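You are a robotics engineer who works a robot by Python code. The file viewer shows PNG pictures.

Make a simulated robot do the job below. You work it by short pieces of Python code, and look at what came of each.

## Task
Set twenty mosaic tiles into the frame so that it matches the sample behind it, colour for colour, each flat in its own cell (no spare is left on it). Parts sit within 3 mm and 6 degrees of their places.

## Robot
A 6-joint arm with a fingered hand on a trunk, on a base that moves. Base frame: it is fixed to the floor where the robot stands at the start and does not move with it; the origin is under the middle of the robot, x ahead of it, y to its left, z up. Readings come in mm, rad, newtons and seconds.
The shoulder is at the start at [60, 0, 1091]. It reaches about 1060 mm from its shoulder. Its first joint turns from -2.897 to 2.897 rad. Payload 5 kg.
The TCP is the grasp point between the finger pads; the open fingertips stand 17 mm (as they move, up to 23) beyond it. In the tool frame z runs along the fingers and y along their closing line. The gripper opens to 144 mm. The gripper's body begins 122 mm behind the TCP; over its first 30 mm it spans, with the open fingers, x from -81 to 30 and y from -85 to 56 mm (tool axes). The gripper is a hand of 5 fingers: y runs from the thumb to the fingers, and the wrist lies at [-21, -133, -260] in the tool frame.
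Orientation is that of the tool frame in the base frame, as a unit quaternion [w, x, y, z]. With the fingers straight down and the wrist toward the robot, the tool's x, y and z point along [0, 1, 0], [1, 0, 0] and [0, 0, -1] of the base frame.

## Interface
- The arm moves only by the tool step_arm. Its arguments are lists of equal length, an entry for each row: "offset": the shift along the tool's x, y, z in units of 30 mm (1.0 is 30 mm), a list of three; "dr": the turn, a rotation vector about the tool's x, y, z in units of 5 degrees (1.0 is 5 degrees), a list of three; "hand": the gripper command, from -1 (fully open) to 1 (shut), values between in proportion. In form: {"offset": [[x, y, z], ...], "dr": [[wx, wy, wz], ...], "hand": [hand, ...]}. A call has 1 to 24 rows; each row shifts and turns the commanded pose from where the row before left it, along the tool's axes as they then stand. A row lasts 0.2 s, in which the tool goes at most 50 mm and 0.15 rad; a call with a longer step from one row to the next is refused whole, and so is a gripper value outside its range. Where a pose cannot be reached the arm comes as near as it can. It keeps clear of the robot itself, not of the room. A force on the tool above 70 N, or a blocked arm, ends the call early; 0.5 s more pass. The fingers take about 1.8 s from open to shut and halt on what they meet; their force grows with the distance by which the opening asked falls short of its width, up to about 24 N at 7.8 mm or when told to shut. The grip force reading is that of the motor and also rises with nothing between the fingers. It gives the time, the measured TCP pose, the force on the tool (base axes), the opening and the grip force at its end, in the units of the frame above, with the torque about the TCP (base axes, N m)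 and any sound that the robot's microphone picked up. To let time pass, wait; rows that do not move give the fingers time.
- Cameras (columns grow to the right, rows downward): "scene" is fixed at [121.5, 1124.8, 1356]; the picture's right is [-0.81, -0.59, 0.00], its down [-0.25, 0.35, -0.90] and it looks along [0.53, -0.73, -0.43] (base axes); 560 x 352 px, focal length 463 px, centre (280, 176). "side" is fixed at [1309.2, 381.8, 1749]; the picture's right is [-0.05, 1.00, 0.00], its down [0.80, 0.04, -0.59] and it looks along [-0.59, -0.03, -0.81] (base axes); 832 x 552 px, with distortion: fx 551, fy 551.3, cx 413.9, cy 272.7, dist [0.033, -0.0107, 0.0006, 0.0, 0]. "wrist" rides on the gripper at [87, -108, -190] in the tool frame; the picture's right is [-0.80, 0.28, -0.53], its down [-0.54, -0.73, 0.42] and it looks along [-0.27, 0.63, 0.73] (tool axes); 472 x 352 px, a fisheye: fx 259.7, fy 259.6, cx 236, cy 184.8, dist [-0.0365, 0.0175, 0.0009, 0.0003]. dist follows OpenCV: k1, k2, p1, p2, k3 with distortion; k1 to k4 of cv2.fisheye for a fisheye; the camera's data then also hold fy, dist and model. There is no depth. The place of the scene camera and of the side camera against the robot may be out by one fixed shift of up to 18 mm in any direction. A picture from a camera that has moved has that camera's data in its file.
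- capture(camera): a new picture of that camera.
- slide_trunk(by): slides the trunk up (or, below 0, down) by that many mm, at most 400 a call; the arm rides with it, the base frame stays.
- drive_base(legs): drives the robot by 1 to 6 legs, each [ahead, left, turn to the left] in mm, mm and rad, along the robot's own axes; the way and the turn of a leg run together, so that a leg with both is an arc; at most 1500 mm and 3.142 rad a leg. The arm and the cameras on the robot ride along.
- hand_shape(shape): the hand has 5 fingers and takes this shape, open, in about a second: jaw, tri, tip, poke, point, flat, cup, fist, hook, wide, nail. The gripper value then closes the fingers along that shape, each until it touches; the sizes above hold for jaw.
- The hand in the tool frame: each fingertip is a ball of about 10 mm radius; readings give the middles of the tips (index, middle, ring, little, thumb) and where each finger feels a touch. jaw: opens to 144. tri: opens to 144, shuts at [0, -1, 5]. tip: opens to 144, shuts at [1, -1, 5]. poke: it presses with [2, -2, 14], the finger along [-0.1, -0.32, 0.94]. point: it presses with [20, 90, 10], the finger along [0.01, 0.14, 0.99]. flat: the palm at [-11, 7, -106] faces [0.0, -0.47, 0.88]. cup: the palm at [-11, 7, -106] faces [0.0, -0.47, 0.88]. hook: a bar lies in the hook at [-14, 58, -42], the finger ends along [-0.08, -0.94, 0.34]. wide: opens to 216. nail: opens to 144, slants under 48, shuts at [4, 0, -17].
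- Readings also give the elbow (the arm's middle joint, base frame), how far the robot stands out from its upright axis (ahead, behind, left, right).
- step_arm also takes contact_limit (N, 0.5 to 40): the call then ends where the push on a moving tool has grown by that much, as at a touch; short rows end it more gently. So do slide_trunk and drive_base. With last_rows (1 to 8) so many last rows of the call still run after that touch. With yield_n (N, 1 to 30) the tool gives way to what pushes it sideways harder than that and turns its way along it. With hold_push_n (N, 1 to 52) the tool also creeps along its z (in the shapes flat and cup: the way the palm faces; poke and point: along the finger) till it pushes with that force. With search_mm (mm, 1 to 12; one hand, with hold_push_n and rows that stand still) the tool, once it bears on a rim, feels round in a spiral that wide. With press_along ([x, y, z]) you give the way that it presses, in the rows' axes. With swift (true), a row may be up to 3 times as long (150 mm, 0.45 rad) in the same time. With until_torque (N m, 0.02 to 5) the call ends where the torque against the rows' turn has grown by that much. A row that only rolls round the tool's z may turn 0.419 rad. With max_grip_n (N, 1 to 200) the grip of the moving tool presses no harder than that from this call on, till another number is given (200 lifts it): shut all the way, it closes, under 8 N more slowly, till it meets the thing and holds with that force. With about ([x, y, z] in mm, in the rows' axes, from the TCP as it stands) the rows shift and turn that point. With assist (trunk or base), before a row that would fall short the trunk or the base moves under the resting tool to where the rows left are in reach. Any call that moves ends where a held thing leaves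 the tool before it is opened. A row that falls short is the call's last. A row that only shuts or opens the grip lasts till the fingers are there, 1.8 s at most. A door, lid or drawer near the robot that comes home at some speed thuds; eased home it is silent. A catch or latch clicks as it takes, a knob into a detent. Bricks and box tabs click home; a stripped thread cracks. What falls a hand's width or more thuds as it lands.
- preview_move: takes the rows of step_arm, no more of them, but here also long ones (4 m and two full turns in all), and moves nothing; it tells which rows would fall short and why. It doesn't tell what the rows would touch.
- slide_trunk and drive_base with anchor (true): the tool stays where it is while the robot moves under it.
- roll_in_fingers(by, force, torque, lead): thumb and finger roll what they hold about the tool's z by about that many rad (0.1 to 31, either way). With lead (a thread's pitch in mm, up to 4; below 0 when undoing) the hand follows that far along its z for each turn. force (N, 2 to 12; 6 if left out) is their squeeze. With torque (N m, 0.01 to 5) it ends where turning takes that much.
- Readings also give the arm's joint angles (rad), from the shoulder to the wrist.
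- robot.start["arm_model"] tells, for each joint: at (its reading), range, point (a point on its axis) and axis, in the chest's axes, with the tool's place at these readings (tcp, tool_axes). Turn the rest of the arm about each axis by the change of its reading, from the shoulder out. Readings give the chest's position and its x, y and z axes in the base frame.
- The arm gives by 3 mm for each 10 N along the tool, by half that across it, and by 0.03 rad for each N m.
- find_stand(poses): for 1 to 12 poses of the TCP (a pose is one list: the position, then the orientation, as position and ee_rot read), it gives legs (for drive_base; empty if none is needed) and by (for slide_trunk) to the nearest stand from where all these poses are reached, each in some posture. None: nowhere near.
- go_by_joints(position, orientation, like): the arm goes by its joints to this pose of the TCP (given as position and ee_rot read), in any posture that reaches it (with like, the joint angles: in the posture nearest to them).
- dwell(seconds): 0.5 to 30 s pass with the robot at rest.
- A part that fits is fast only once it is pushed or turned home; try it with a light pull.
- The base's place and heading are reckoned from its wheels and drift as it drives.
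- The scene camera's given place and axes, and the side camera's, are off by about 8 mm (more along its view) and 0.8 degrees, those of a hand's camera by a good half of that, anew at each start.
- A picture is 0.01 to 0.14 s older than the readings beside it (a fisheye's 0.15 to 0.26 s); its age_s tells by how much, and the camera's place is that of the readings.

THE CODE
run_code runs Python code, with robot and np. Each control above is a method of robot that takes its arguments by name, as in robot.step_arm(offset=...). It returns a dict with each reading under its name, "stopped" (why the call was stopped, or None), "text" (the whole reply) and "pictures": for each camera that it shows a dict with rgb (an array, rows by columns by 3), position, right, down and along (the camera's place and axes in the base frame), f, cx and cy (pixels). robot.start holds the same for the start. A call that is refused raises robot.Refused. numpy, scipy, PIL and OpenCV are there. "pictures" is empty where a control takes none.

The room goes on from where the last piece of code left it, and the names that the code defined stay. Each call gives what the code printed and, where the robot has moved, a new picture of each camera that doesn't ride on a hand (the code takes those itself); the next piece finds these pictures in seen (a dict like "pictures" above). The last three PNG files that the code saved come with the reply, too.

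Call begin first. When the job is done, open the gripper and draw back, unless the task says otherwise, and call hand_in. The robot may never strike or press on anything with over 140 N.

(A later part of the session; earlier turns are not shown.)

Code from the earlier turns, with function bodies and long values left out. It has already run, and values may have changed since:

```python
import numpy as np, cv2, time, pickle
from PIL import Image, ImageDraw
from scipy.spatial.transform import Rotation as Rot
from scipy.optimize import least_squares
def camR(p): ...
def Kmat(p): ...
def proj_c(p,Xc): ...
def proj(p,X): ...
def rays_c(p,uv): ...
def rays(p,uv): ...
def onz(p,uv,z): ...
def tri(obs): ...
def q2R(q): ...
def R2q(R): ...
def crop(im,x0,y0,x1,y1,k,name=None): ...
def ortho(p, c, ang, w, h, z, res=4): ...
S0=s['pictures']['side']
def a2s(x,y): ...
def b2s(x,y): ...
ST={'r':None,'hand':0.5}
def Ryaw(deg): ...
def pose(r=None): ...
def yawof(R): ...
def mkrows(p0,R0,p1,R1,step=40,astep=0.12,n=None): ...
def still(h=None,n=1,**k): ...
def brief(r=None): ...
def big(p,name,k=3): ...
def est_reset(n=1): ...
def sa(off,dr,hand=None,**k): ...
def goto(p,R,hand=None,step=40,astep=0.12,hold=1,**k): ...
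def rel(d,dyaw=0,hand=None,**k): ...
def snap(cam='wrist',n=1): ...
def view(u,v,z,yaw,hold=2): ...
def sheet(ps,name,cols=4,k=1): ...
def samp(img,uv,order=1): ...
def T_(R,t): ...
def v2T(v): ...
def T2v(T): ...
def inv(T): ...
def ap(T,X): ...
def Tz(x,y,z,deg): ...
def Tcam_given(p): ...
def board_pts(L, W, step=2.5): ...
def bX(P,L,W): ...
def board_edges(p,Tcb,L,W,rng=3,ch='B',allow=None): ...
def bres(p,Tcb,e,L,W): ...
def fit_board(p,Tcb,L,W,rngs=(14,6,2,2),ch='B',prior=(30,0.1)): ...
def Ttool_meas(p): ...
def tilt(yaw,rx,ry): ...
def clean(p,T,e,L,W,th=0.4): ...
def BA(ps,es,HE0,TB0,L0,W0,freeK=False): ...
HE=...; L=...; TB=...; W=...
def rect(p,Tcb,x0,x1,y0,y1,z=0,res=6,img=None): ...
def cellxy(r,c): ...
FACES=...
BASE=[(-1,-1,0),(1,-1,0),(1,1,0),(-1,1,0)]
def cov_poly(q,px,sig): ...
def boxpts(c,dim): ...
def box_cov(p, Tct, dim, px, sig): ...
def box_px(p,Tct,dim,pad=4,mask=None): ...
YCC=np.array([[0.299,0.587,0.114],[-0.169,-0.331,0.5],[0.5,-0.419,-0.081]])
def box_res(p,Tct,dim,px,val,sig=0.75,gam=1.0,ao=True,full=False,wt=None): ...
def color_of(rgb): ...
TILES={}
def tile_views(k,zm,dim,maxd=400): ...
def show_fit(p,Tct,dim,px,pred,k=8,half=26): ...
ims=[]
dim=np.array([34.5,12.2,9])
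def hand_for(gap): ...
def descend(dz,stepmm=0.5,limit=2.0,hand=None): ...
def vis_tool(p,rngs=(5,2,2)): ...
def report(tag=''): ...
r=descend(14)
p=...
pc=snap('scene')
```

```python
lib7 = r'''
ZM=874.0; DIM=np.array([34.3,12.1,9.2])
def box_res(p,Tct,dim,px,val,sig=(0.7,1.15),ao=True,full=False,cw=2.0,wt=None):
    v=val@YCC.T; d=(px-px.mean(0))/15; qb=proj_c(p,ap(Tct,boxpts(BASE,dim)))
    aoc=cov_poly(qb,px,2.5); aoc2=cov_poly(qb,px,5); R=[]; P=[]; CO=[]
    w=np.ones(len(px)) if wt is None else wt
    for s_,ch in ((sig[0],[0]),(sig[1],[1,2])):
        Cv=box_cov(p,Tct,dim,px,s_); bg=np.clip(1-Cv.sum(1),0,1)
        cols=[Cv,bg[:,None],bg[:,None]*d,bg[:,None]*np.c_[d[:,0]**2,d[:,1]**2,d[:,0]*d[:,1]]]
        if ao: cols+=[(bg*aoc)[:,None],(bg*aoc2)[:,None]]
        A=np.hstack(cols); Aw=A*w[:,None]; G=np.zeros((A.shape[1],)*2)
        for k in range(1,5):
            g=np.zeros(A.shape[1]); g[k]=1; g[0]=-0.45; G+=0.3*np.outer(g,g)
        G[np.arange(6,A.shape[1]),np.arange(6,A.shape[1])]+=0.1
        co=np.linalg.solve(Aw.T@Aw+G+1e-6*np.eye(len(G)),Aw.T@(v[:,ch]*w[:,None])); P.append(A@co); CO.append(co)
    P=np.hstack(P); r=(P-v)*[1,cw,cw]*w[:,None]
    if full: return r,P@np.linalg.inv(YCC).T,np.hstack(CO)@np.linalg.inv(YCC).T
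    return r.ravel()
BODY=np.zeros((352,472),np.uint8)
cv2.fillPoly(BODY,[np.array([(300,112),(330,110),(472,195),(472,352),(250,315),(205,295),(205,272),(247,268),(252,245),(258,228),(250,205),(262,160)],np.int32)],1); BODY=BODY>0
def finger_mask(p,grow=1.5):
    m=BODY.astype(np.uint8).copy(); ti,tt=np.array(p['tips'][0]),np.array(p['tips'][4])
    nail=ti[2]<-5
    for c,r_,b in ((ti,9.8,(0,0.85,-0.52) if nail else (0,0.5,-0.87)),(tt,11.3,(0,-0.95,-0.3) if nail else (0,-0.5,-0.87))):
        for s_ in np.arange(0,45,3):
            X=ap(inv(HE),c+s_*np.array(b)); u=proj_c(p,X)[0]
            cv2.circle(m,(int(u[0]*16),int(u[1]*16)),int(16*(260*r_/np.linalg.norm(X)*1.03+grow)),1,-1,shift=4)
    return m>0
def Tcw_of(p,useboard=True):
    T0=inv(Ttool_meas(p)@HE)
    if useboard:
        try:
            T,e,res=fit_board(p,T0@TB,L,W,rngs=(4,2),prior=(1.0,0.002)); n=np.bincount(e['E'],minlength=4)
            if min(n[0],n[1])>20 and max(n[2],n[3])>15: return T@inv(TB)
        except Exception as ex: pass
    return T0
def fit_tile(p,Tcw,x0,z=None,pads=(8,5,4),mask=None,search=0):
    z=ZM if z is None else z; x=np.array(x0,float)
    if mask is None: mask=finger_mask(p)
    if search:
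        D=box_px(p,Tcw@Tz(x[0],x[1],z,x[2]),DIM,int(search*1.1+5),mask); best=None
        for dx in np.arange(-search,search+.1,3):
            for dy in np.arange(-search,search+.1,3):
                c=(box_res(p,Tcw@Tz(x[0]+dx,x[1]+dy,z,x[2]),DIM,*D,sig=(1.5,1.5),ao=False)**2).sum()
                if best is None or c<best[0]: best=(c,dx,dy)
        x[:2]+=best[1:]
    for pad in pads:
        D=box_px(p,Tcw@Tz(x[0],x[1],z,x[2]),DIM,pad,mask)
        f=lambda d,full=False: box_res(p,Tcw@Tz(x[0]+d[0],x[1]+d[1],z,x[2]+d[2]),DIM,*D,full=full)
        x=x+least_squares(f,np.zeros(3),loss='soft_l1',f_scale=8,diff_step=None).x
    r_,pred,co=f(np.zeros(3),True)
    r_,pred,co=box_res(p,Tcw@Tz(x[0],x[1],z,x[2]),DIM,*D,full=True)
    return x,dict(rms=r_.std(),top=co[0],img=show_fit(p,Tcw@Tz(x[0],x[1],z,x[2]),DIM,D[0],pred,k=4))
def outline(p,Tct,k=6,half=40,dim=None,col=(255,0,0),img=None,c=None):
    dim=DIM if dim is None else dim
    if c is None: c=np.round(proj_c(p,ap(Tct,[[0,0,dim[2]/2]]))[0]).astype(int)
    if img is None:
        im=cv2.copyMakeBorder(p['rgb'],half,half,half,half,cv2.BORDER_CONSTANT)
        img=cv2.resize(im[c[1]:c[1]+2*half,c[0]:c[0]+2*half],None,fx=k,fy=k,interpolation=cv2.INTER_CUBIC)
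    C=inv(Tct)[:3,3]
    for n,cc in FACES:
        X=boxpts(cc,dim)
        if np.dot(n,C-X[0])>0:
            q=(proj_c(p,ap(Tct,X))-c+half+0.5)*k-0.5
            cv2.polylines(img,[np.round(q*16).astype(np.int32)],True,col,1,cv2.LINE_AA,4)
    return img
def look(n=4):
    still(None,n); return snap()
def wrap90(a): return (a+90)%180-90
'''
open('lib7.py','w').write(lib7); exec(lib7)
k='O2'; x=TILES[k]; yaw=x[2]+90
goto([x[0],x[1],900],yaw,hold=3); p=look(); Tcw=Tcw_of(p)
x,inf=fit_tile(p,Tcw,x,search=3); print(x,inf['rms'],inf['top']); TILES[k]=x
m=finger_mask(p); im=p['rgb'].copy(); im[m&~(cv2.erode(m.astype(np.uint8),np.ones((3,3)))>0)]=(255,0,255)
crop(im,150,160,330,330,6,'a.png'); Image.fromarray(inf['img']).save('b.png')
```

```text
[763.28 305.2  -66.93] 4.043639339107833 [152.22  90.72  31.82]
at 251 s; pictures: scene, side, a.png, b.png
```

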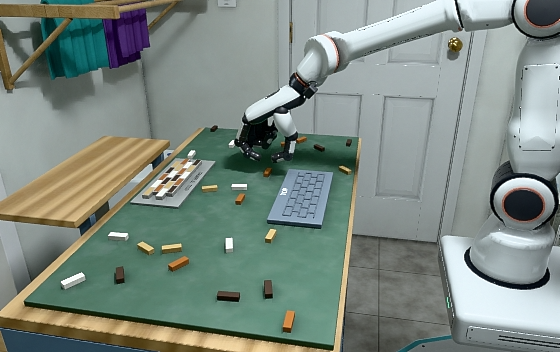

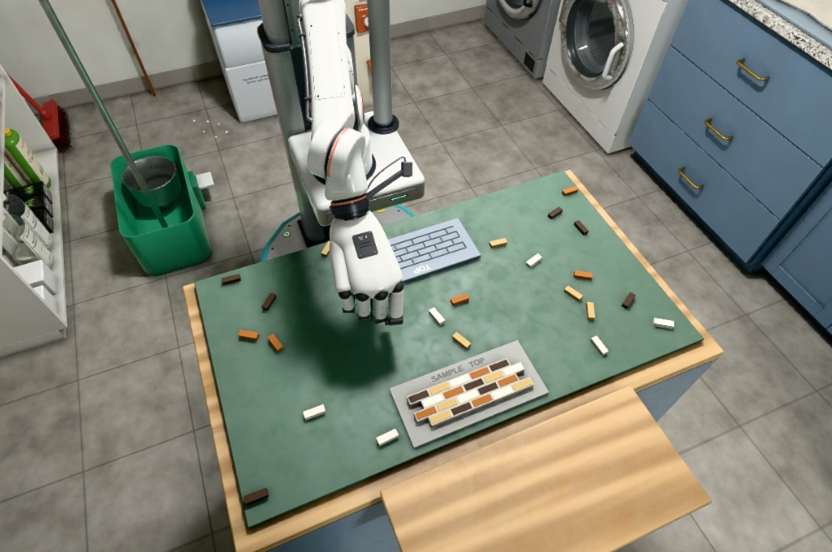

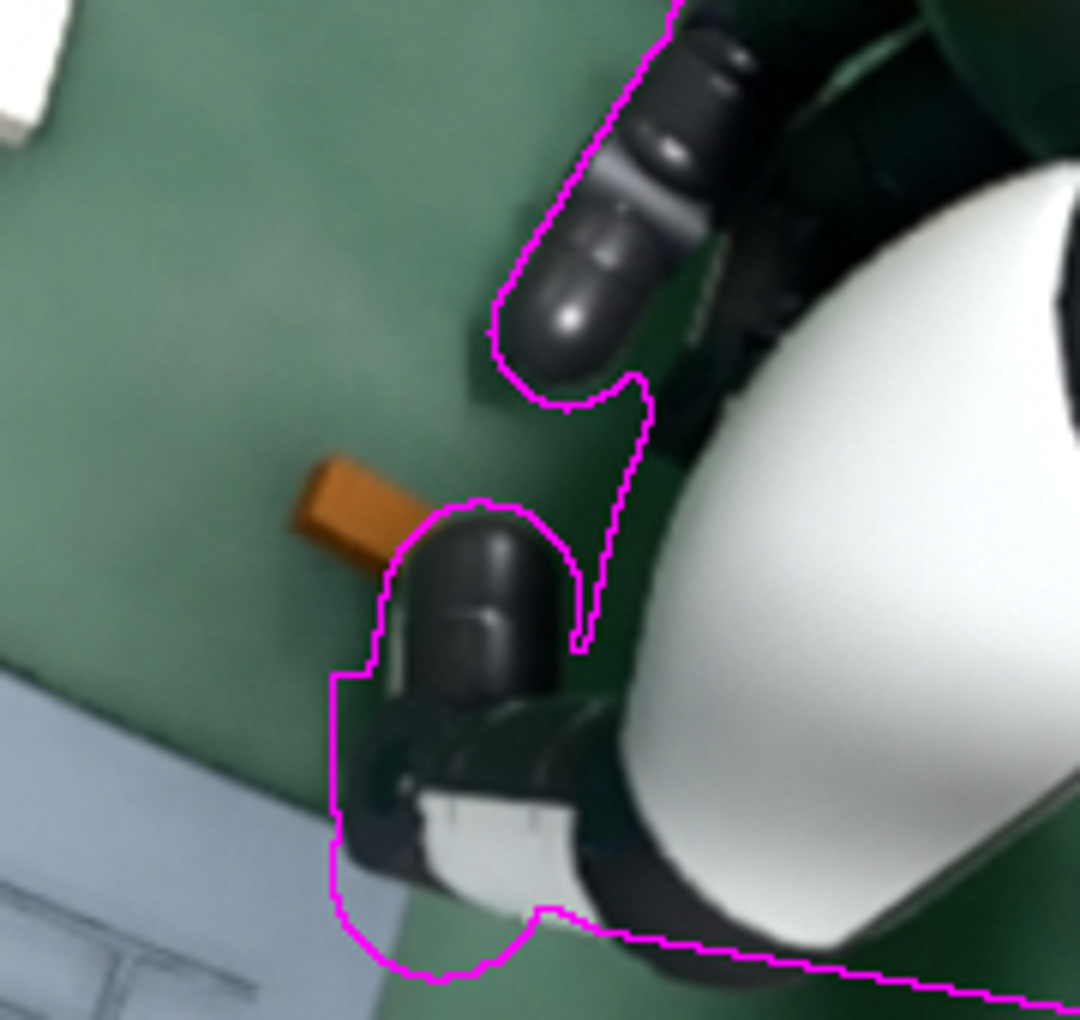

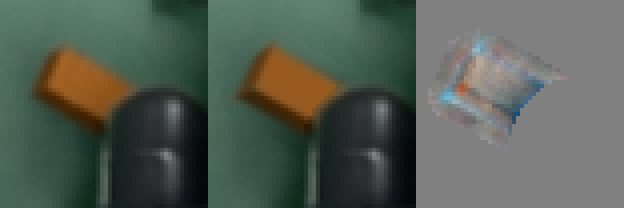

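```python
src=lib7.replace("cols=[Cv,bg[:,None],bg[:,None]*d,","cols=[Cv,bg[:,None],bg[:,None]*d,Cv[:,:1]*d,")
exec(src); open('lib7.py','w').write(src); lib7=src
GOFF=np.array([3.3,-0.5,0]); ZN=867.6
def Ttool_vis(p): return inv(Tcw_of(p))@inv(HE)
def align(x,z,yaw,hand=None,tol=0.5,tries=3,refit=True,goff=None):
    # put the pinch middle over tile x at height z, checked by the wrist camera
    goff=GOFF if goff is None else goff
    R=Ryaw(yaw); tgt=np.array([x[0],x[1],z])-R@goff
    goto(tgt,R,hand=hand,step=8,hold=1)
    for i in range(tries):
        p=look(); Tcw=Tcw_of(p); Tt=inv(Tcw)@inv(HE)
        if refit: x,inf=fit_tile(p,Tcw,x,pads=(6,4))
        tgt=np.array([x[0],x[1],z])-R@goff; e=tgt-Tt[:3,3]
        if np.abs(e).max()<tol or i==tries-1: break
        rel(e)
    print('align',x,'err',e,'tries',i+1); return x,p,Tt
def zoomw(p,k=6): return np.array(crop(p['rgb'],195,195,275,275,k))
def zooms(pc,X,k=12,h=20):
    u=np.round(proj(pc,np.array(X)-[5.7,10.4,9])[0]).astype(int); return np.array(crop(pc['rgb'],u[0]-h,u[1]-h,u[0]+h,u[1]+h,k))
x=TILES['O2']; yaw=x[2]+90
x,p,Tt=align(x,880,yaw)
x,p,Tt=align(x,ZN+1.0,yaw)
ims=[zoomw(p),zooms(snap('scene'),[x[0],x[1],880])]
r=still(1.0,10,max_grip_n=4); print(r['text'])
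p=report('shut'); ims+=[zoomw(p),zooms(snap('scene'),[x[0],x[1],880])]
rel([0,0,6],step=2); p=report('lift'); ims+=[zoomw(p),zooms(snap('scene'),[x[0],x[1],880])]
sheet(ims,'a.png',4)
```

```text
align [764.66 305.27 -67.29] err [-0.18  0.53 -0.63] tries 3
align [763.47 304.52 -66.92] err [-0.48  0.01 -0.77] tries 3
clock: 263.2
position: [765.8, 301.3, 867.7]
ee_rot: [-0.002, 0.551, 0.834, -0.003]
force: [-1.1, -0.6, 6.0]
mean force: [-0.45, 0.02, 5.33]
torque: [-0.12, 0.22, -0.01]
finger_gap: 5.5
finger_force: 4.6
shape: nail
fingertips: [[5.3, 12.2, -15.4], [-12.4, -4.5, -77.4], [-36.8, -7.8, -89.1], [-52.0, -9.7, -97.5], [2.7, -16.2, -17.4]]
touch: [[5.0, 4.1, -13.7], -, -, -, [-1.0, -49.7, -16.5]]
joint angles: [0.26, 0.026, 0.0, 2.0, 0.131, 0.585, -0.578]
elbow: [275.5, 161.1, 1275.7]
joints allow a turn about the tool's z of: [0.0, -1.92]
trunk travel left (down, up): [-332.0, 258.0]
robot x, y, heading: [171.5, 128.4, 0.436]
stands out: [687.0, 319.0, 319.0, 319.0]
chest position: [172.1, 127.6, 922.7]
chest axes: [[0.9057, 0.4239, -0.0005], [-0.4239, 0.9057, -0.0002], [0.0004, 0.0004, 1.0]]
shut meas [765.55 302.26 867.73] vis [765.95 301.96 868.58] [72  0 14  0] F [0.12, 0.04, 4.97] gap 5.5 ff 4.0 [5.3, 12.2, -15.4] [2.7, -16.2, -17.4]
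lift meas [767.32 301.55 871.34] vis [766.14 300.73 871.55] [73  0 14  0] F [-0.08, 0.05, -0.04] gap 5.4 ff 4.4 [5.3, 12.2, -15.4] [2.7, -16.2, -17.4]
at 266 s; pictures: scene, side, a.png
```

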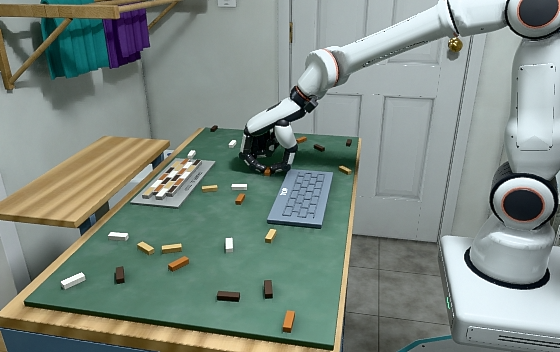

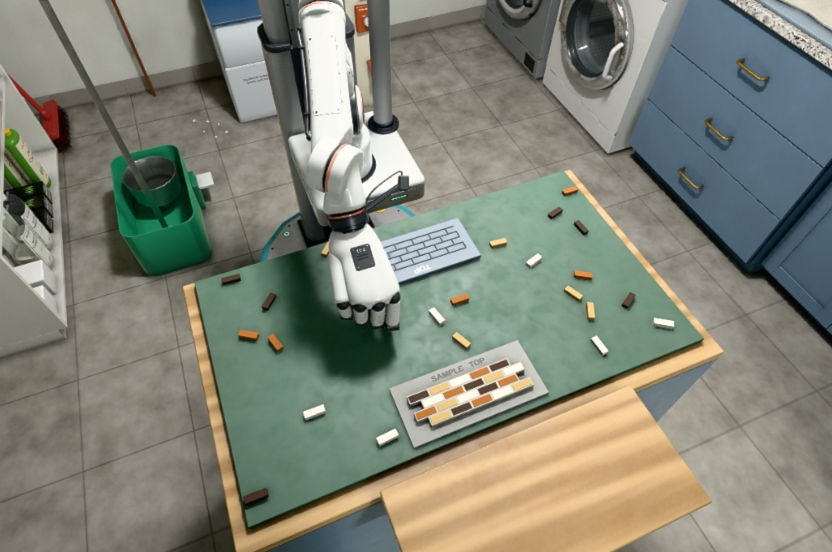

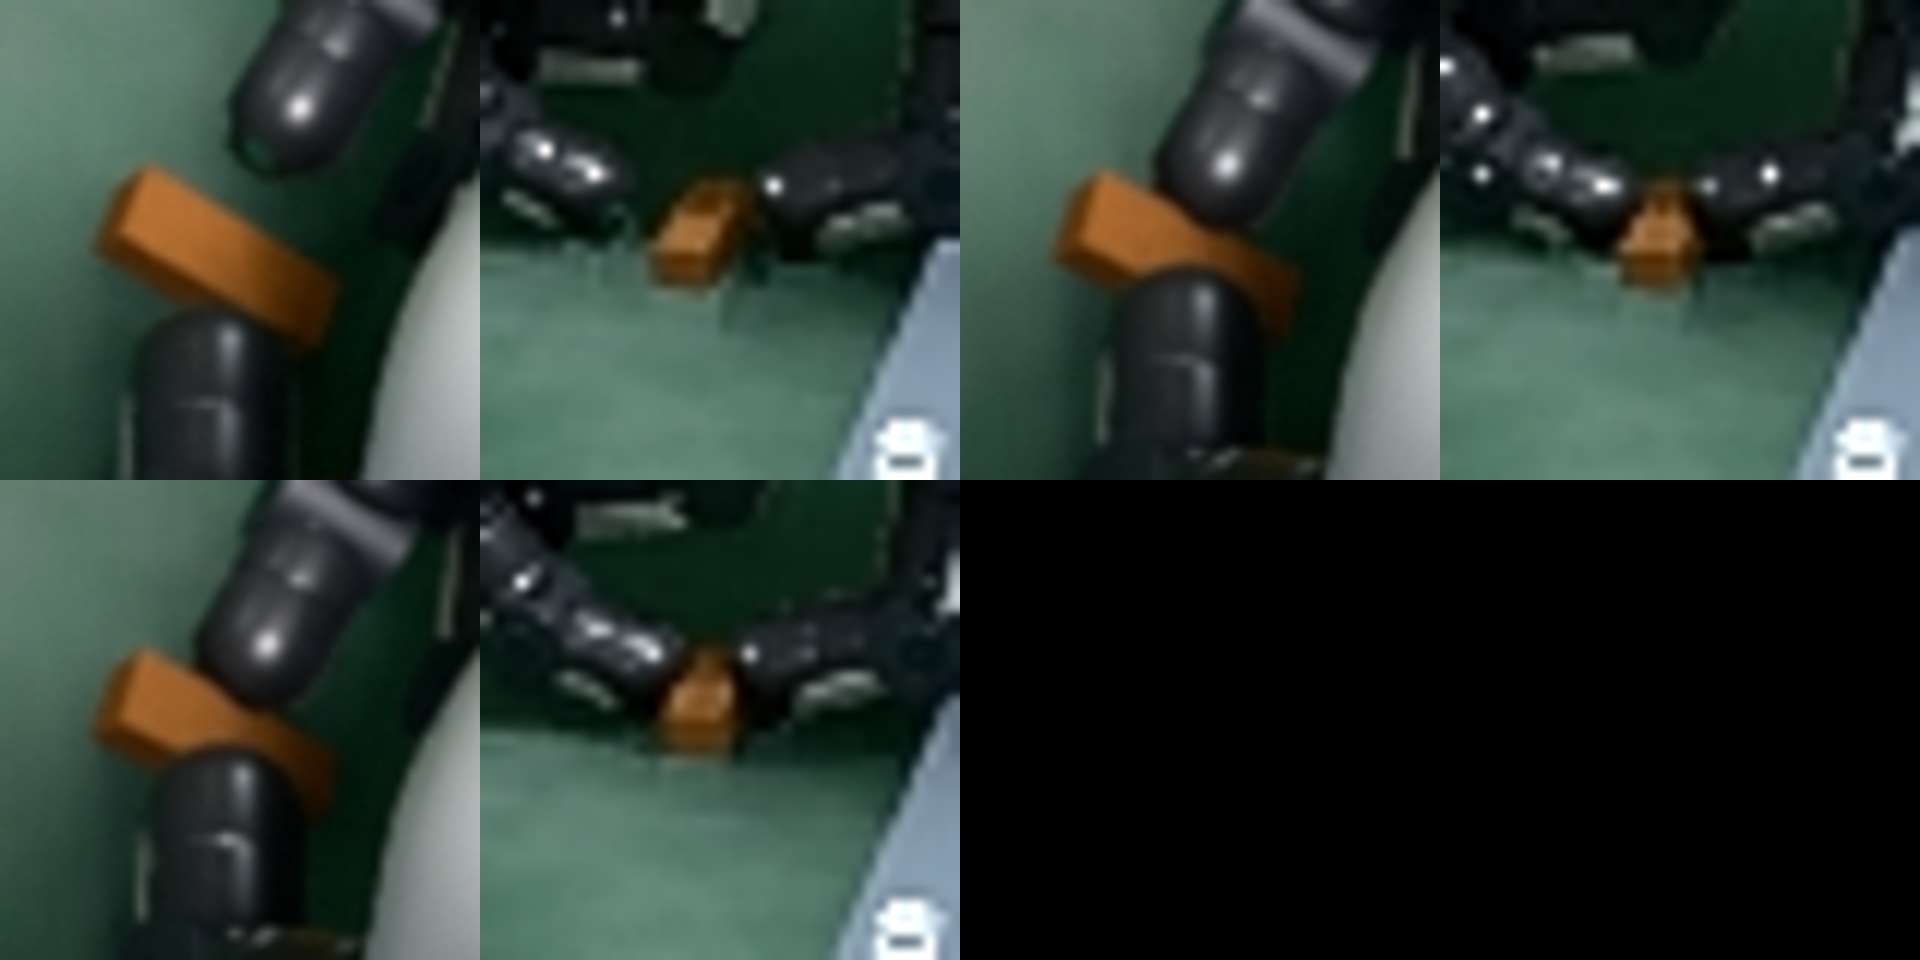

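```python
rel([0,0,35],step=8)
goto([750,235,905],25,step=20)
p=report('held'); print(ST['r'].get('touch'))
FLIP=T_(np.array([[-1,0,0],[0,1,0],[0,0,-1.]]),[0,0,0])   # tile axes in tool axes for a grip across the width
def Tth(v,base=FLIP):
    # v: tile top centre in tool frame (3), rotation about tile axes in deg (3)
    return T_(np.eye(3),v[:3])@base@T_(Rot.from_rotvec(np.radians(v[3:6])).as_matrix(),[0,0,0])@T_(np.eye(3),[0,0,-DIM[2]])
def fit_held(p,v0,sd=(3,3,1,3,3,5),base=FLIP,pads=(6,4),wprior=8):
    v0=np.array(v0,float); v=v0.copy(); m=finger_mask(p); iH=inv(HE); sd=np.array(sd,float)
    for pad in pads:
        D=box_px(p,iH@Tth(v,base),DIM,pad,m)
        f=lambda v: np.r_[box_res(p,iH@Tth(v,base),DIM,*D,ao=False),wprior*(v-v0)/sd]
        so=least_squares(f,v,loss='soft_l1',f_scale=10); v=so.x
    r_,pred,co=box_res(p,iH@Tth(v,base),DIM,*D,ao=False,full=True)
    return v,dict(rms=r_.std(),sd=8*np.sqrt(np.diag(np.linalg.inv(so.jac.T@so.jac))),img=show_fit(p,iH@Tth(v,base),DIM,D[0],pred,k=6),top=co[0])
v,inf=fit_held(p,[3.3,-1,868.6-ZM-DIM[2],0,0,0],sd=(5,5,3,10,10,10)); print(v,inf['rms'],inf['sd'])
Image.fromarray(inf['img']).save('a.png')
Sn=snap('side'); d=np.abs(Sn['rgb'].astype(int)-S0['rgb']).max(2)
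def shift(a,b):
    return cv2.phaseCorrelate(a.astype(np.float32).mean(2),b.astype(np.float32).mean(2))
print(shift(S0['rgb'][212:282,400:490],Sn['rgb'][212:282,400:490]))
pc=snap('scene')
sheet([outline(p,inv(HE)@Tth(v)),zooms(pc,ST['p']+[0,0,12])],'b.png',2)
```

```text
held meas [751.7  233.84 902.89] vis [750.26 233.34 903.53] [83 43 41  0] F [-0.39, -0.35, -0.12] gap 5.4 ff 4.0 [5.3, 12.2, -15.4] [2.7, -16.2, -17.4]
[[5.1, 4.7, -14.4], None, None, None, [4.1, -8.4, -14.1]]
[  2.9    0.04 -11.67   2.42   0.92   3.91] 3.9372583920511994 [0.24 0.36 0.61 0.59 0.46 0.28]
((0.014651337248864138, 0.009790089540167912), 0.9917302517979233)
at 270 s; pictures: scene, side, a.png, b.png
```

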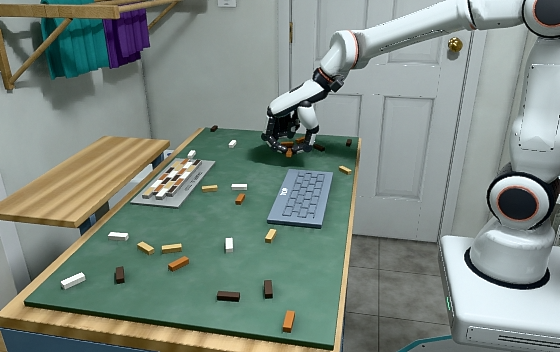

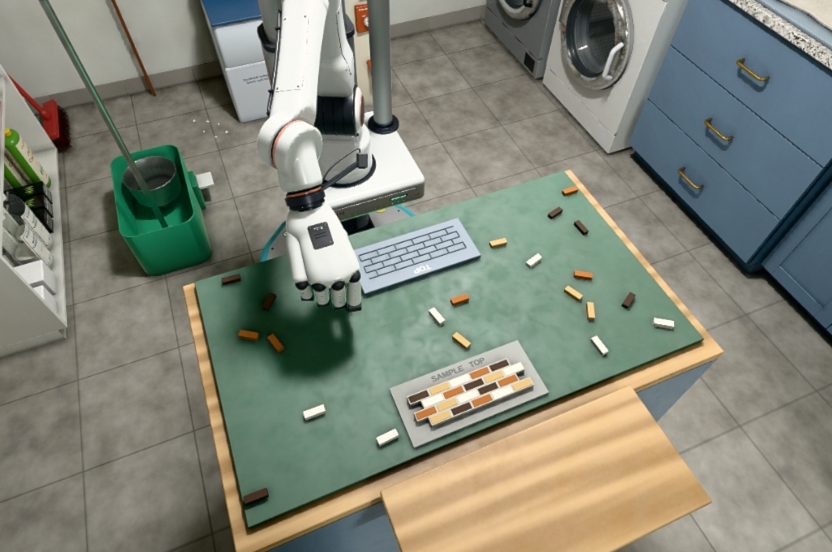

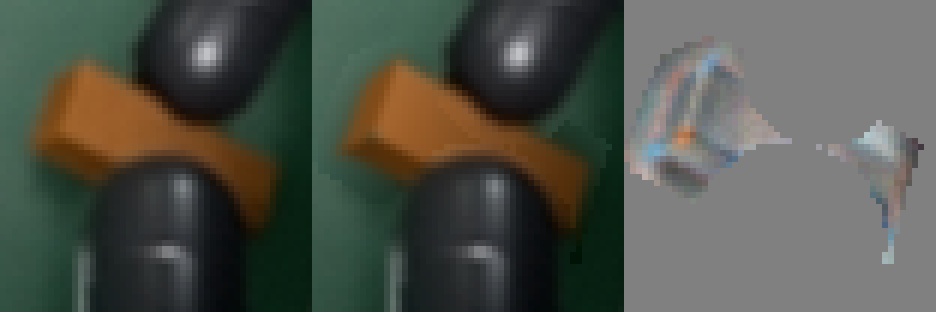

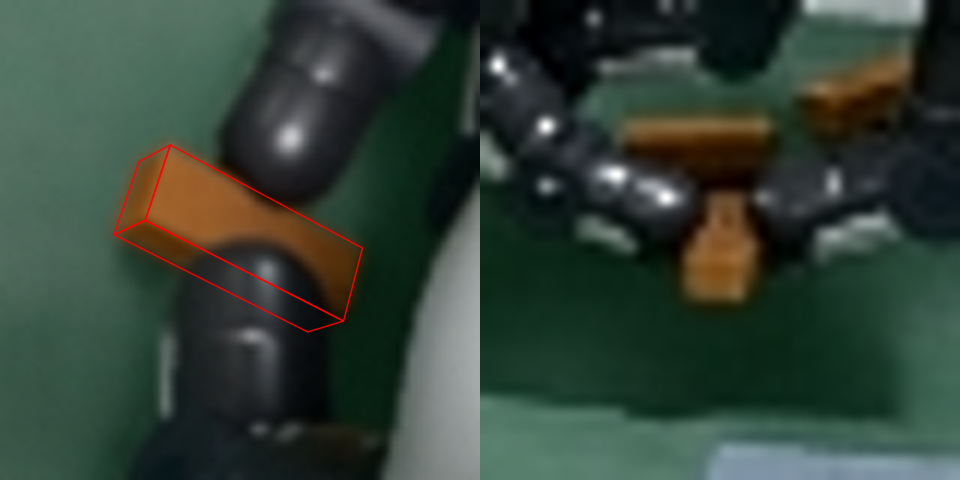

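```python
H_OPEN=hand_for(17)
def servo(tgt,tol=0.35,tries=5,verbose=False):
    tgt=np.array(tgt,float)
    for i in range(tries):
        p=look(); Tt=Ttool_vis(p); e=tgt-Tt[:3,3]
        if np.abs(e/tol).max()<1 or i==tries-1: break
        rel(e*0.9,step=3)
    if verbose: print('servo',e,i+1)
    return p,Tt
goto([750,235,873],25,step=6); p,Tt=servo([750,235,869.2],tol=np.array([2,2,.35]),verbose=True); print(ST['r']['mean force'])
r=still(H_OPEN,6); p=report('open')
x,inf=fit_tile(p,Tcw_of(p),[750-1.4,235+3,-61]); print(x,inf['rms'])
ims=[];EXP=[]
for h in (3.0,4.5):
    x,p,Tt=align(x,ZN+h,x[2]+90,tol=0.4,tries=4); zg=Tt[2,3]
    r=still(1.0,10,max_grip_n=3); p=report('h%.1f shut'%h); print(ST['r'].get('touch'))
    ims.append(outline(p,Tcw_of(p)@Tz(x[0],x[1],ZM,x[2])))
    r=rel([0,0,5],step=1.5); p=report('lift'); print(ST['r'].get('touch'))
    v,inf=fit_held(p,[3.3,-1,zg-ZM-DIM[2],0,0,0],sd=(5,5,0.3,10,10,10)); print(zg-ZM-DIM[2],v,inf['rms'])
    ims+=[outline(p,inv(HE)@Tth(v)),zooms(snap('scene'),[x[0],x[1],883])]
    rel([0,0,-3],step=1.5); p,Tt=servo([Tt[0,3],Tt[1,3],zg+0.5],tol=np.array([2,2,.35]),verbose=True)
    r=still(H_OPEN,6); p=look(); x,inf=fit_tile(p,Tcw_of(p),x); print('after',x,inf['rms']); ims.append(outline(p,Tcw_of(p)@Tz(x[0],x[1],ZM,x[2])))
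sheet(ims,'a.png',4)
```

```text
servo [0.33 0.55 0.21] 4
[-0.03, 0.22, -0.02]
open meas [749.64 235.03 868.01] vis [749.84 234.5  868.95] [81 36 40  0] F [0.06, 0.08, 0.13] gap 16.3 ff 0.1 [3.9, 19.0, -14.8] [2.9, -19.8, -17.9]
[746.45 237.27 -62.24] 4.252846526307639
align [746.37 237.39 -62.54] err [-0.35  0.72 -0.16] tries 4
h3.0 shut meas [748.26 233.81 870.24] vis [748.69 233.99 871.15] [90 39 41  0] F [-0.18, -0.29, 1.0] gap 5.8 ff 3.3 [5.4, 12.4, -14.3] [2.5, -15.9, -18.1]
[[2.0, 4.4, -9.7], None, None, None, [1.9, -8.4, -9.3]]
lift meas [747.66 233.72 874.22] vis [748.05 234.49 875.32] [90 40 41  0] F [0.13, 0.17, -0.42] gap 5.6 ff 3.5 [4.2, 11.8, -15.3] [2.5, -15.9, -18.1]
[[1.4, 3.3, -8.8], None, None, None, [-0.8, -7.6, -8.7]]
-12.44067399829687 [  3.58  -1.06 -10.92   9.18  -2.9    3.04] 2.677002392649736
servo [ 0.25 -0.45 -0.26] 2
after [745.28 237.14 -57.91] 4.029945857219391
align [745.24 237.29 -57.8 ] err [-0.24 -0.19 -0.33] tries 1
h4.5 shut meas [747.84 234.2  871.71] vis [747.89 235.02 872.5 ] [97 39 41  2] F [-0.08, 0.22, 0.8] gap 4.9 ff 3.2 [5.0, 12.9, -15.3] [3.7, -14.4, -18.1]
[[0.6, 4.7, -8.2], None, None, None, [-1.7, -7.7, -8.5]]
lift meas [747.41 235.06 876.23] vis [747.97 235.12 876.12] [97 40 41  2] F [-0.14, 0.36, -0.26] gap 4.7 ff 3.1 [5.0, 12.9, -15.3] [3.7, -14.4, -18.1]
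[[-1.3, 4.9, -7.0], None, None, None, [-1.5, -7.9, -6.8]]
-10.77427000941493 [ 2.48  0.1  -8.87  1.73 -4.13  4.56] 3.387449179639741
servo [ 0.09  0.4  -0.23] 3
after [744.94 236.84 -53.14] 4.039367830189354
at 312 s; pictures: scene, side, a.png
```

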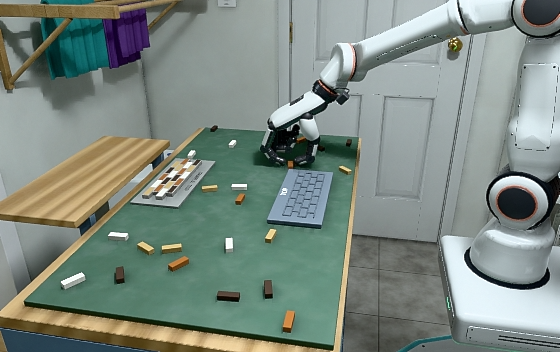

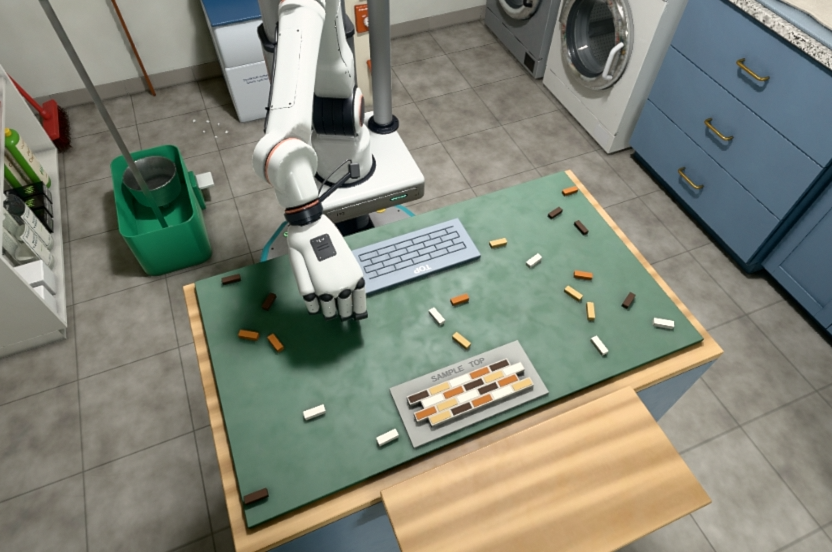

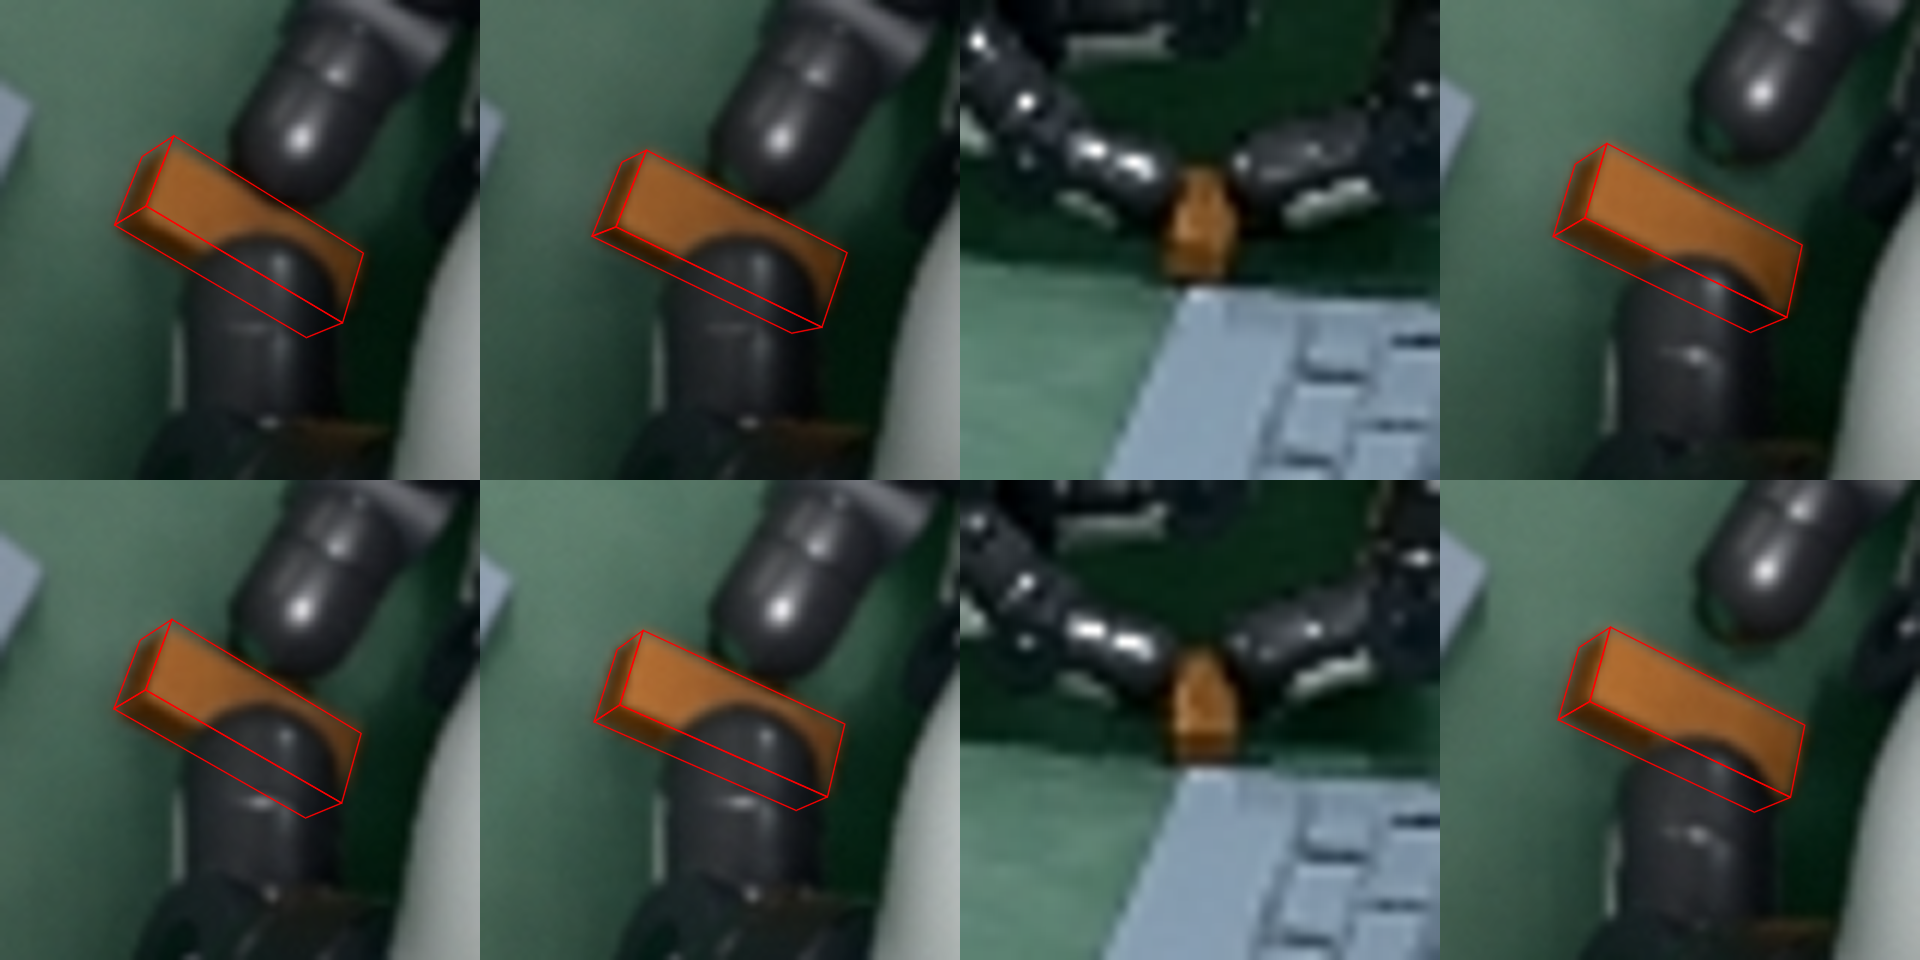

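```python
NY=4.6; GOFF=np.array([1.5,-1.3,0])
ims=[]
for h in (6.0,7.0):
    x,p,Tt=align(x,ZN+h,x[2]+90-NY,tol=0.35,tries=5); zg=Tt[2,3]
    r=still(1.0,10,max_grip_n=3); p=report('h%.1f shut'%h); print(ST['r'].get('touch'))
    x,inf=fit_tile(p,Tcw_of(p),x); print('shut tile',x, 'in tool',ap(inv(Ttool_vis(p)),[x[0],x[1],ZM+DIM[2]]))
    ims.append(outline(p,Tcw_of(p)@Tz(x[0],x[1],ZM,x[2])))
    r=rel([0,0,5],step=1.5); p=report('lift'); print(ST['r'].get('touch'))
    v,inf=fit_held(p,[1.5,-1,zg-ZM-DIM[2],0,0,NY],sd=(5,5,0.3,10,10,10)); print(zg-ZM-DIM[2],v,inf['rms'])
    ims+=[outline(p,inv(HE)@Tth(v)),zooms(snap('scene'),[x[0],x[1],883])]
    rel([0,0,-3],step=1.5); p,Tt=servo([Tt[0,3],Tt[1,3],zg+0.7],tol=np.array([2,2,.35]),verbose=True)
    r=still(H_OPEN,6); p=look(); x,inf=fit_tile(p,Tcw_of(p),x); print('after',x,inf['rms']); ims.append(outline(p,Tcw_of(p)@Tz(x[0],x[1],ZM,x[2])))
    if inf['rms']>7: break
sheet(ims,'a.png',4)
```

```text
align [744.92 236.78 -53.09] err [ 0.02 -0.86  0.19] tries 5
h6.0 shut meas [746.29 236.58 872.15] vis [747.02 237.1  873.35] [97 41 41  3] F [0.01, -0.2, -0.26] gap 4.2 ff 2.8 [5.0, 11.7, -14.9] [2.8, -16.1, -18.2]
[[0.8, 5.1, -7.0], None, None, None, [1.6, -8.2, -6.8]]
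shut tile [745.33 237.32 -49.31] in tool [ 0.96 -0.94 -9.79]
lift meas [746.75 237.17 877.61] vis [747.84 237.62 878.83] [97 41 41  3] F [0.18, 0.17, -0.15] gap 3.7 ff 3.1 [5.0, 10.9, -14.6] [3.1, -16.2, -17.5]
[[-1.1, 3.7, -7.2], None, None, None, [-1.2, -7.4, -6.7]]
-9.793253761526966 [ 1.04 -0.96 -9.08  3.18 -3.52  6.38] 3.458442141777828
servo [-1.25 -0.26  0.06] 1
after [746.2  237.41 -49.12] 3.995243758698888
align [745.99 237.6  -49.27] err [-0.02 -0.05  0.7 ] tries 5
h7.0 shut meas [747.23 236.56 873.09] vis [748.25 237.29 873.7 ] [97 41 41 10] F [-0.01, 0.27, 0.14] gap 5.6 ff 3.0 [5.1, 11.7, -15.5] [3.2, -14.7, -17.9]
[[-0.1, 4.4, -7.1], None, None, None, [-2.2, -7.1, -6.8]]
shut tile [746.8  238.51 -48.08] in tool [ 1.71 -0.05 -9.36]
lift meas [748.02 237.29 876.86] vis [748.34 237.58 878.53] [97 42 41 10] F [0.25, -0.09, -0.23] gap 5.6 ff 3.1 [5.1, 11.7, -15.5] [3.2, -14.7, -17.9]
[[-0.9, 5.8, -7.3], None, None, None, [-2.6, -7.2, -7.1]]
-9.300232697156797 [ 1.4   0.26 -8.58  4.64 -3.25  4.23] 3.7260474390868943
servo [-0.53 -0.48 -0.25] 2
after [746.97 238.28 -47.17] 4.92485917269415
at 350 s; pictures: scene, side, a.png
```

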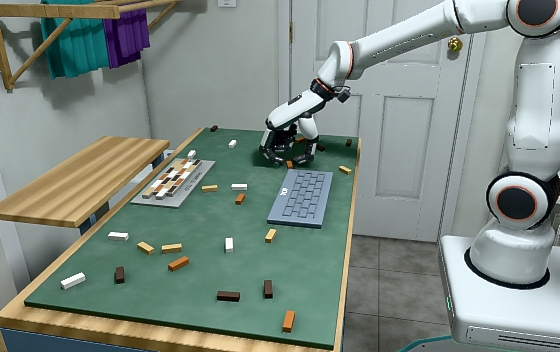

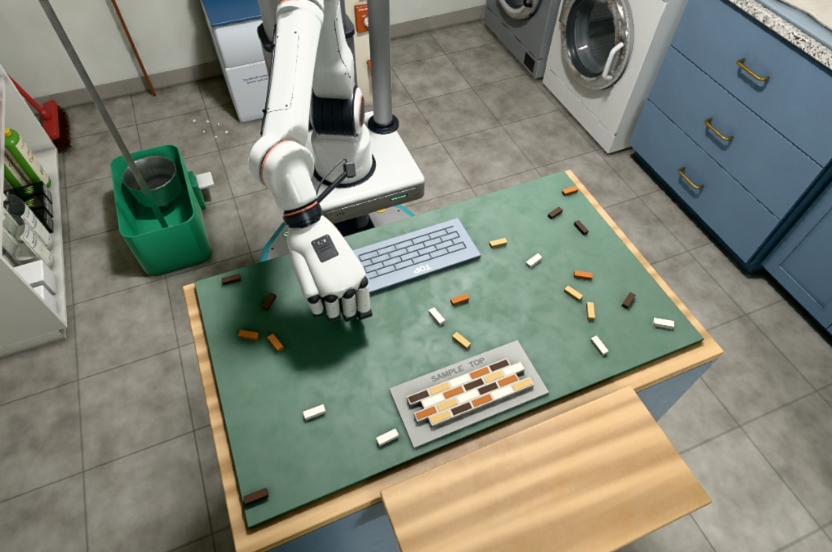

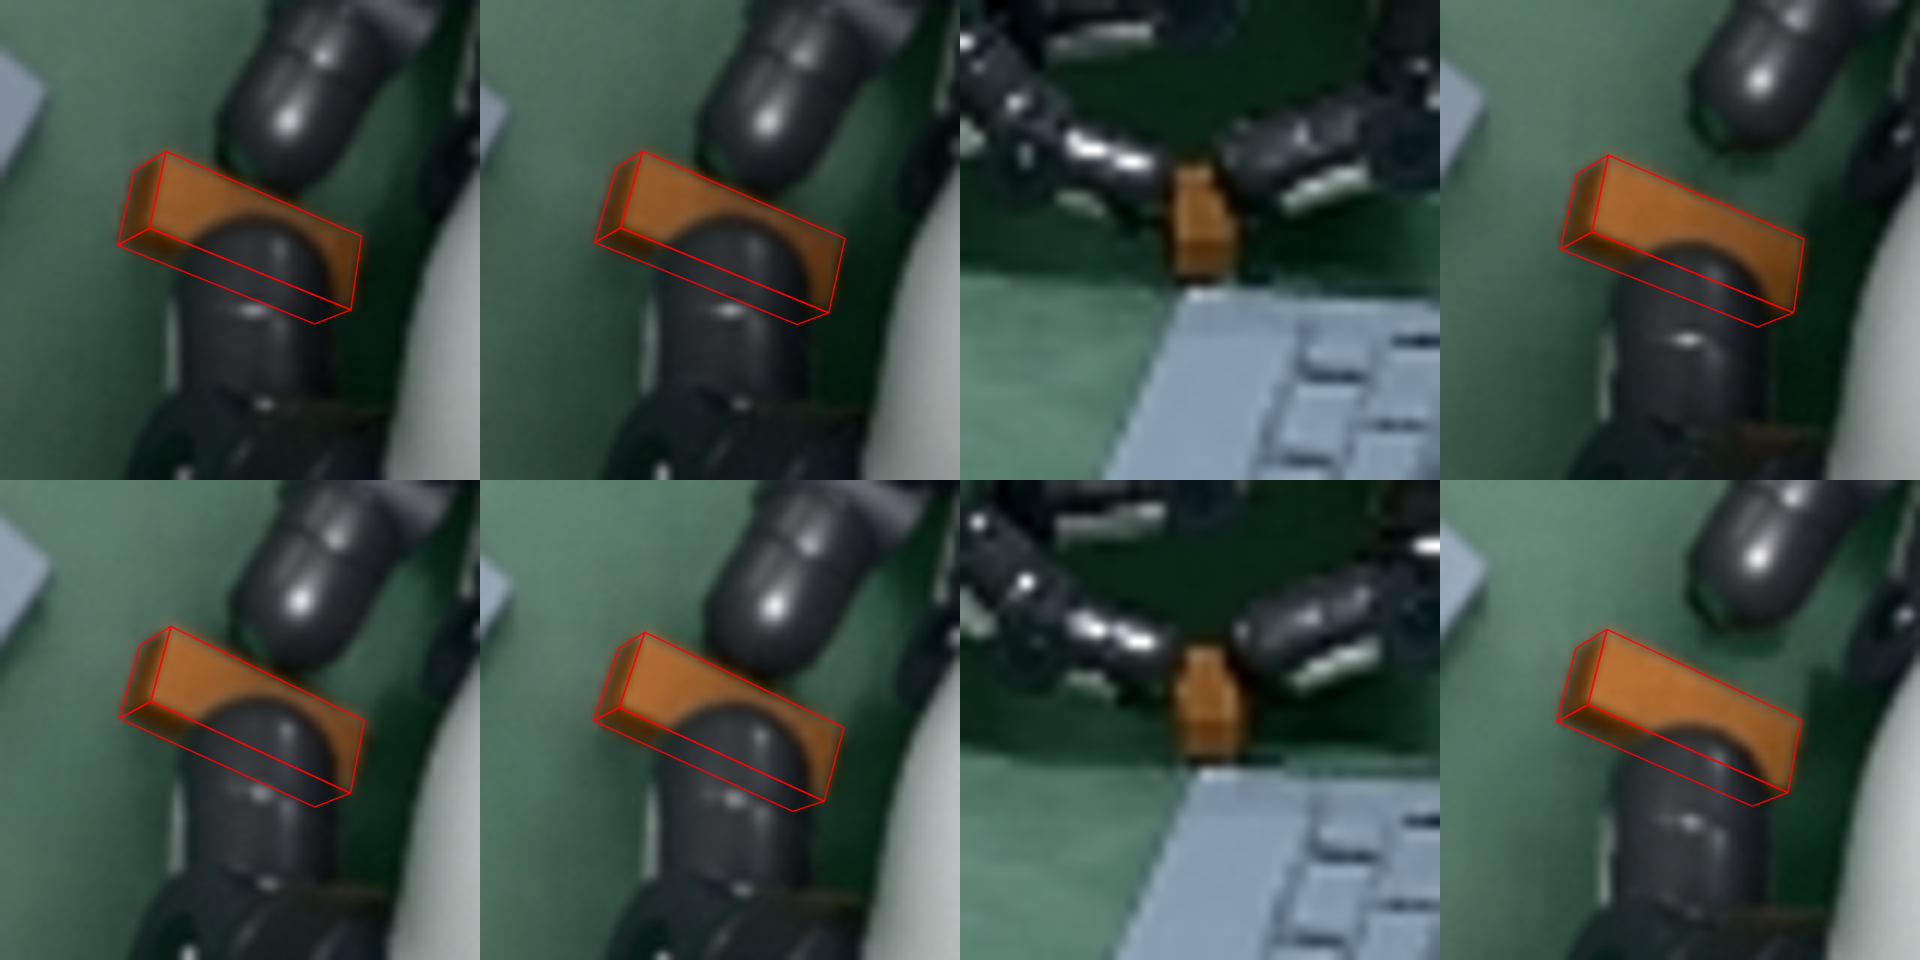

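```python
TILES['O2']=x.copy()
rel([0,0,35],step=10)
BY=np.degrees(np.arctan2(TB[1,0],TB[0,0])); print(BY)
def bw(X,Y,Z=0): return ap(TB,[X,Y,Z])
LOW=[]
for X,Y,yaw in [(150,40,19),(100,10,19),(60,-20,19),(10,20,19),(-30,-20,19),(-80,10,19),(110,90,19),(30,100,19),(-40,110,40),(20,110,70),(-20,110,110),(-90,100,110),(-140,80,115),(-150,0,130)]:
    w=bw(X,Y); goto([w[0],w[1],893],yaw,hand=hand_for(5.5),step=30); p=look(5); LOW.append(p)
goto([w[0],w[1],930],100); w=bw(100,80); goto([w[0],w[1],930],25)
def proj_board(p): return Tcw_of(p)@TB
TL=[];ims=[]
for p in LOW:
    T,e,res=fit_board(p,inv(Ttool_meas(p)@HE)@TB,L,W,rngs=(4,2,2),prior=(2,0.004)); TL.append(T)
    print(p['id'],inv(T)[:3,3],np.bincount(e['E'],minlength=4),'%.2f'%res.std(),T2v(inv(Ttool_meas(p))@TB@inv(T)@inv(HE))*[1,1,1,1e3,1e3,1e3])
    ims.append(rect(p,T,-130,130,-60,60,res=3.6))
sheet([ims[i] for i in (0,1,3,4,6,7,9,10,11,13)],'a.png',2)
```

```text
-64.35184910697768
182 [ 54.44 -54.16 197.58] [87 53 41  0] 0.06 [ -0.01   0.24   0.46 -16.81   2.69  -1.39]
183 [  4.37 -81.32 197.89] [82 80 12 20] 0.07 [ 0.37  0.81  0.13 -0.77  0.79 -1.79]
184 [ -33.81 -110.47  198.26] [66 71  0 41] 0.08 [ 0.04  0.29 -0.06 -0.2  -0.44 -1.33]
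185 [-85.4  -69.   202.01] [48 97  0 41] 0.12 [-0.1  -0.5  -0.58 21.82 -0.9  -2.03]
186 [-127.97 -115.26  196.69] [40 49 10 41] 0.11 [-0.66  0.    1.43 -6.67 -5.13  0.66]
187 [-176.04  -85.81  196.74] [20 91 36 41] 0.12 [-0.26 -0.16  1.3  -8.62 -1.69  0.64]
188 [ 12.64  -4.38 196.51] [79  6 18  0] 0.07 [-0.26 -0.42 -0.73 -3.52 -0.78 -0.19]
189 [-68.75   8.68 198.68] [60  0 13 28] 0.10 [ 0.96 -0.38  0.2   4.21 -7.3   0.3 ]
190 [-98.8  -11.38 200.54] [70 11  0 41] 0.10 [-0.07 -1.39  0.19  9.33 -9.21  4.46]
191 [ 33.55 -23.26 199.31] [87 72  0 41] 0.10 [-0.24 -1.32 -0.59 -2.02 -0.36  1.3 ]
192 [ 75.37  13.98 198.16] [86 78  7 41] 0.13 [ 0.02 -0.95 -0.37  5.51 -3.16  3.88]
193 [  8.08   4.74 201.57] [57 59  0 41] 0.08 [ 1.   -1.08 -0.92 -4.08 -1.87  2.88]
194 [-32.72  -6.27 200.34] [36 52  0 41] 0.09 [ 0.14 -1.16 -0.48 -8.89  2.26  0.22]
195 [-25.43 -56.64 196.54] [18 54  0 23] 0.20 [ 1.22 -0.21  1.13 -2.85  2.31 -1.45]
at 388 s; pictures: scene, side
```

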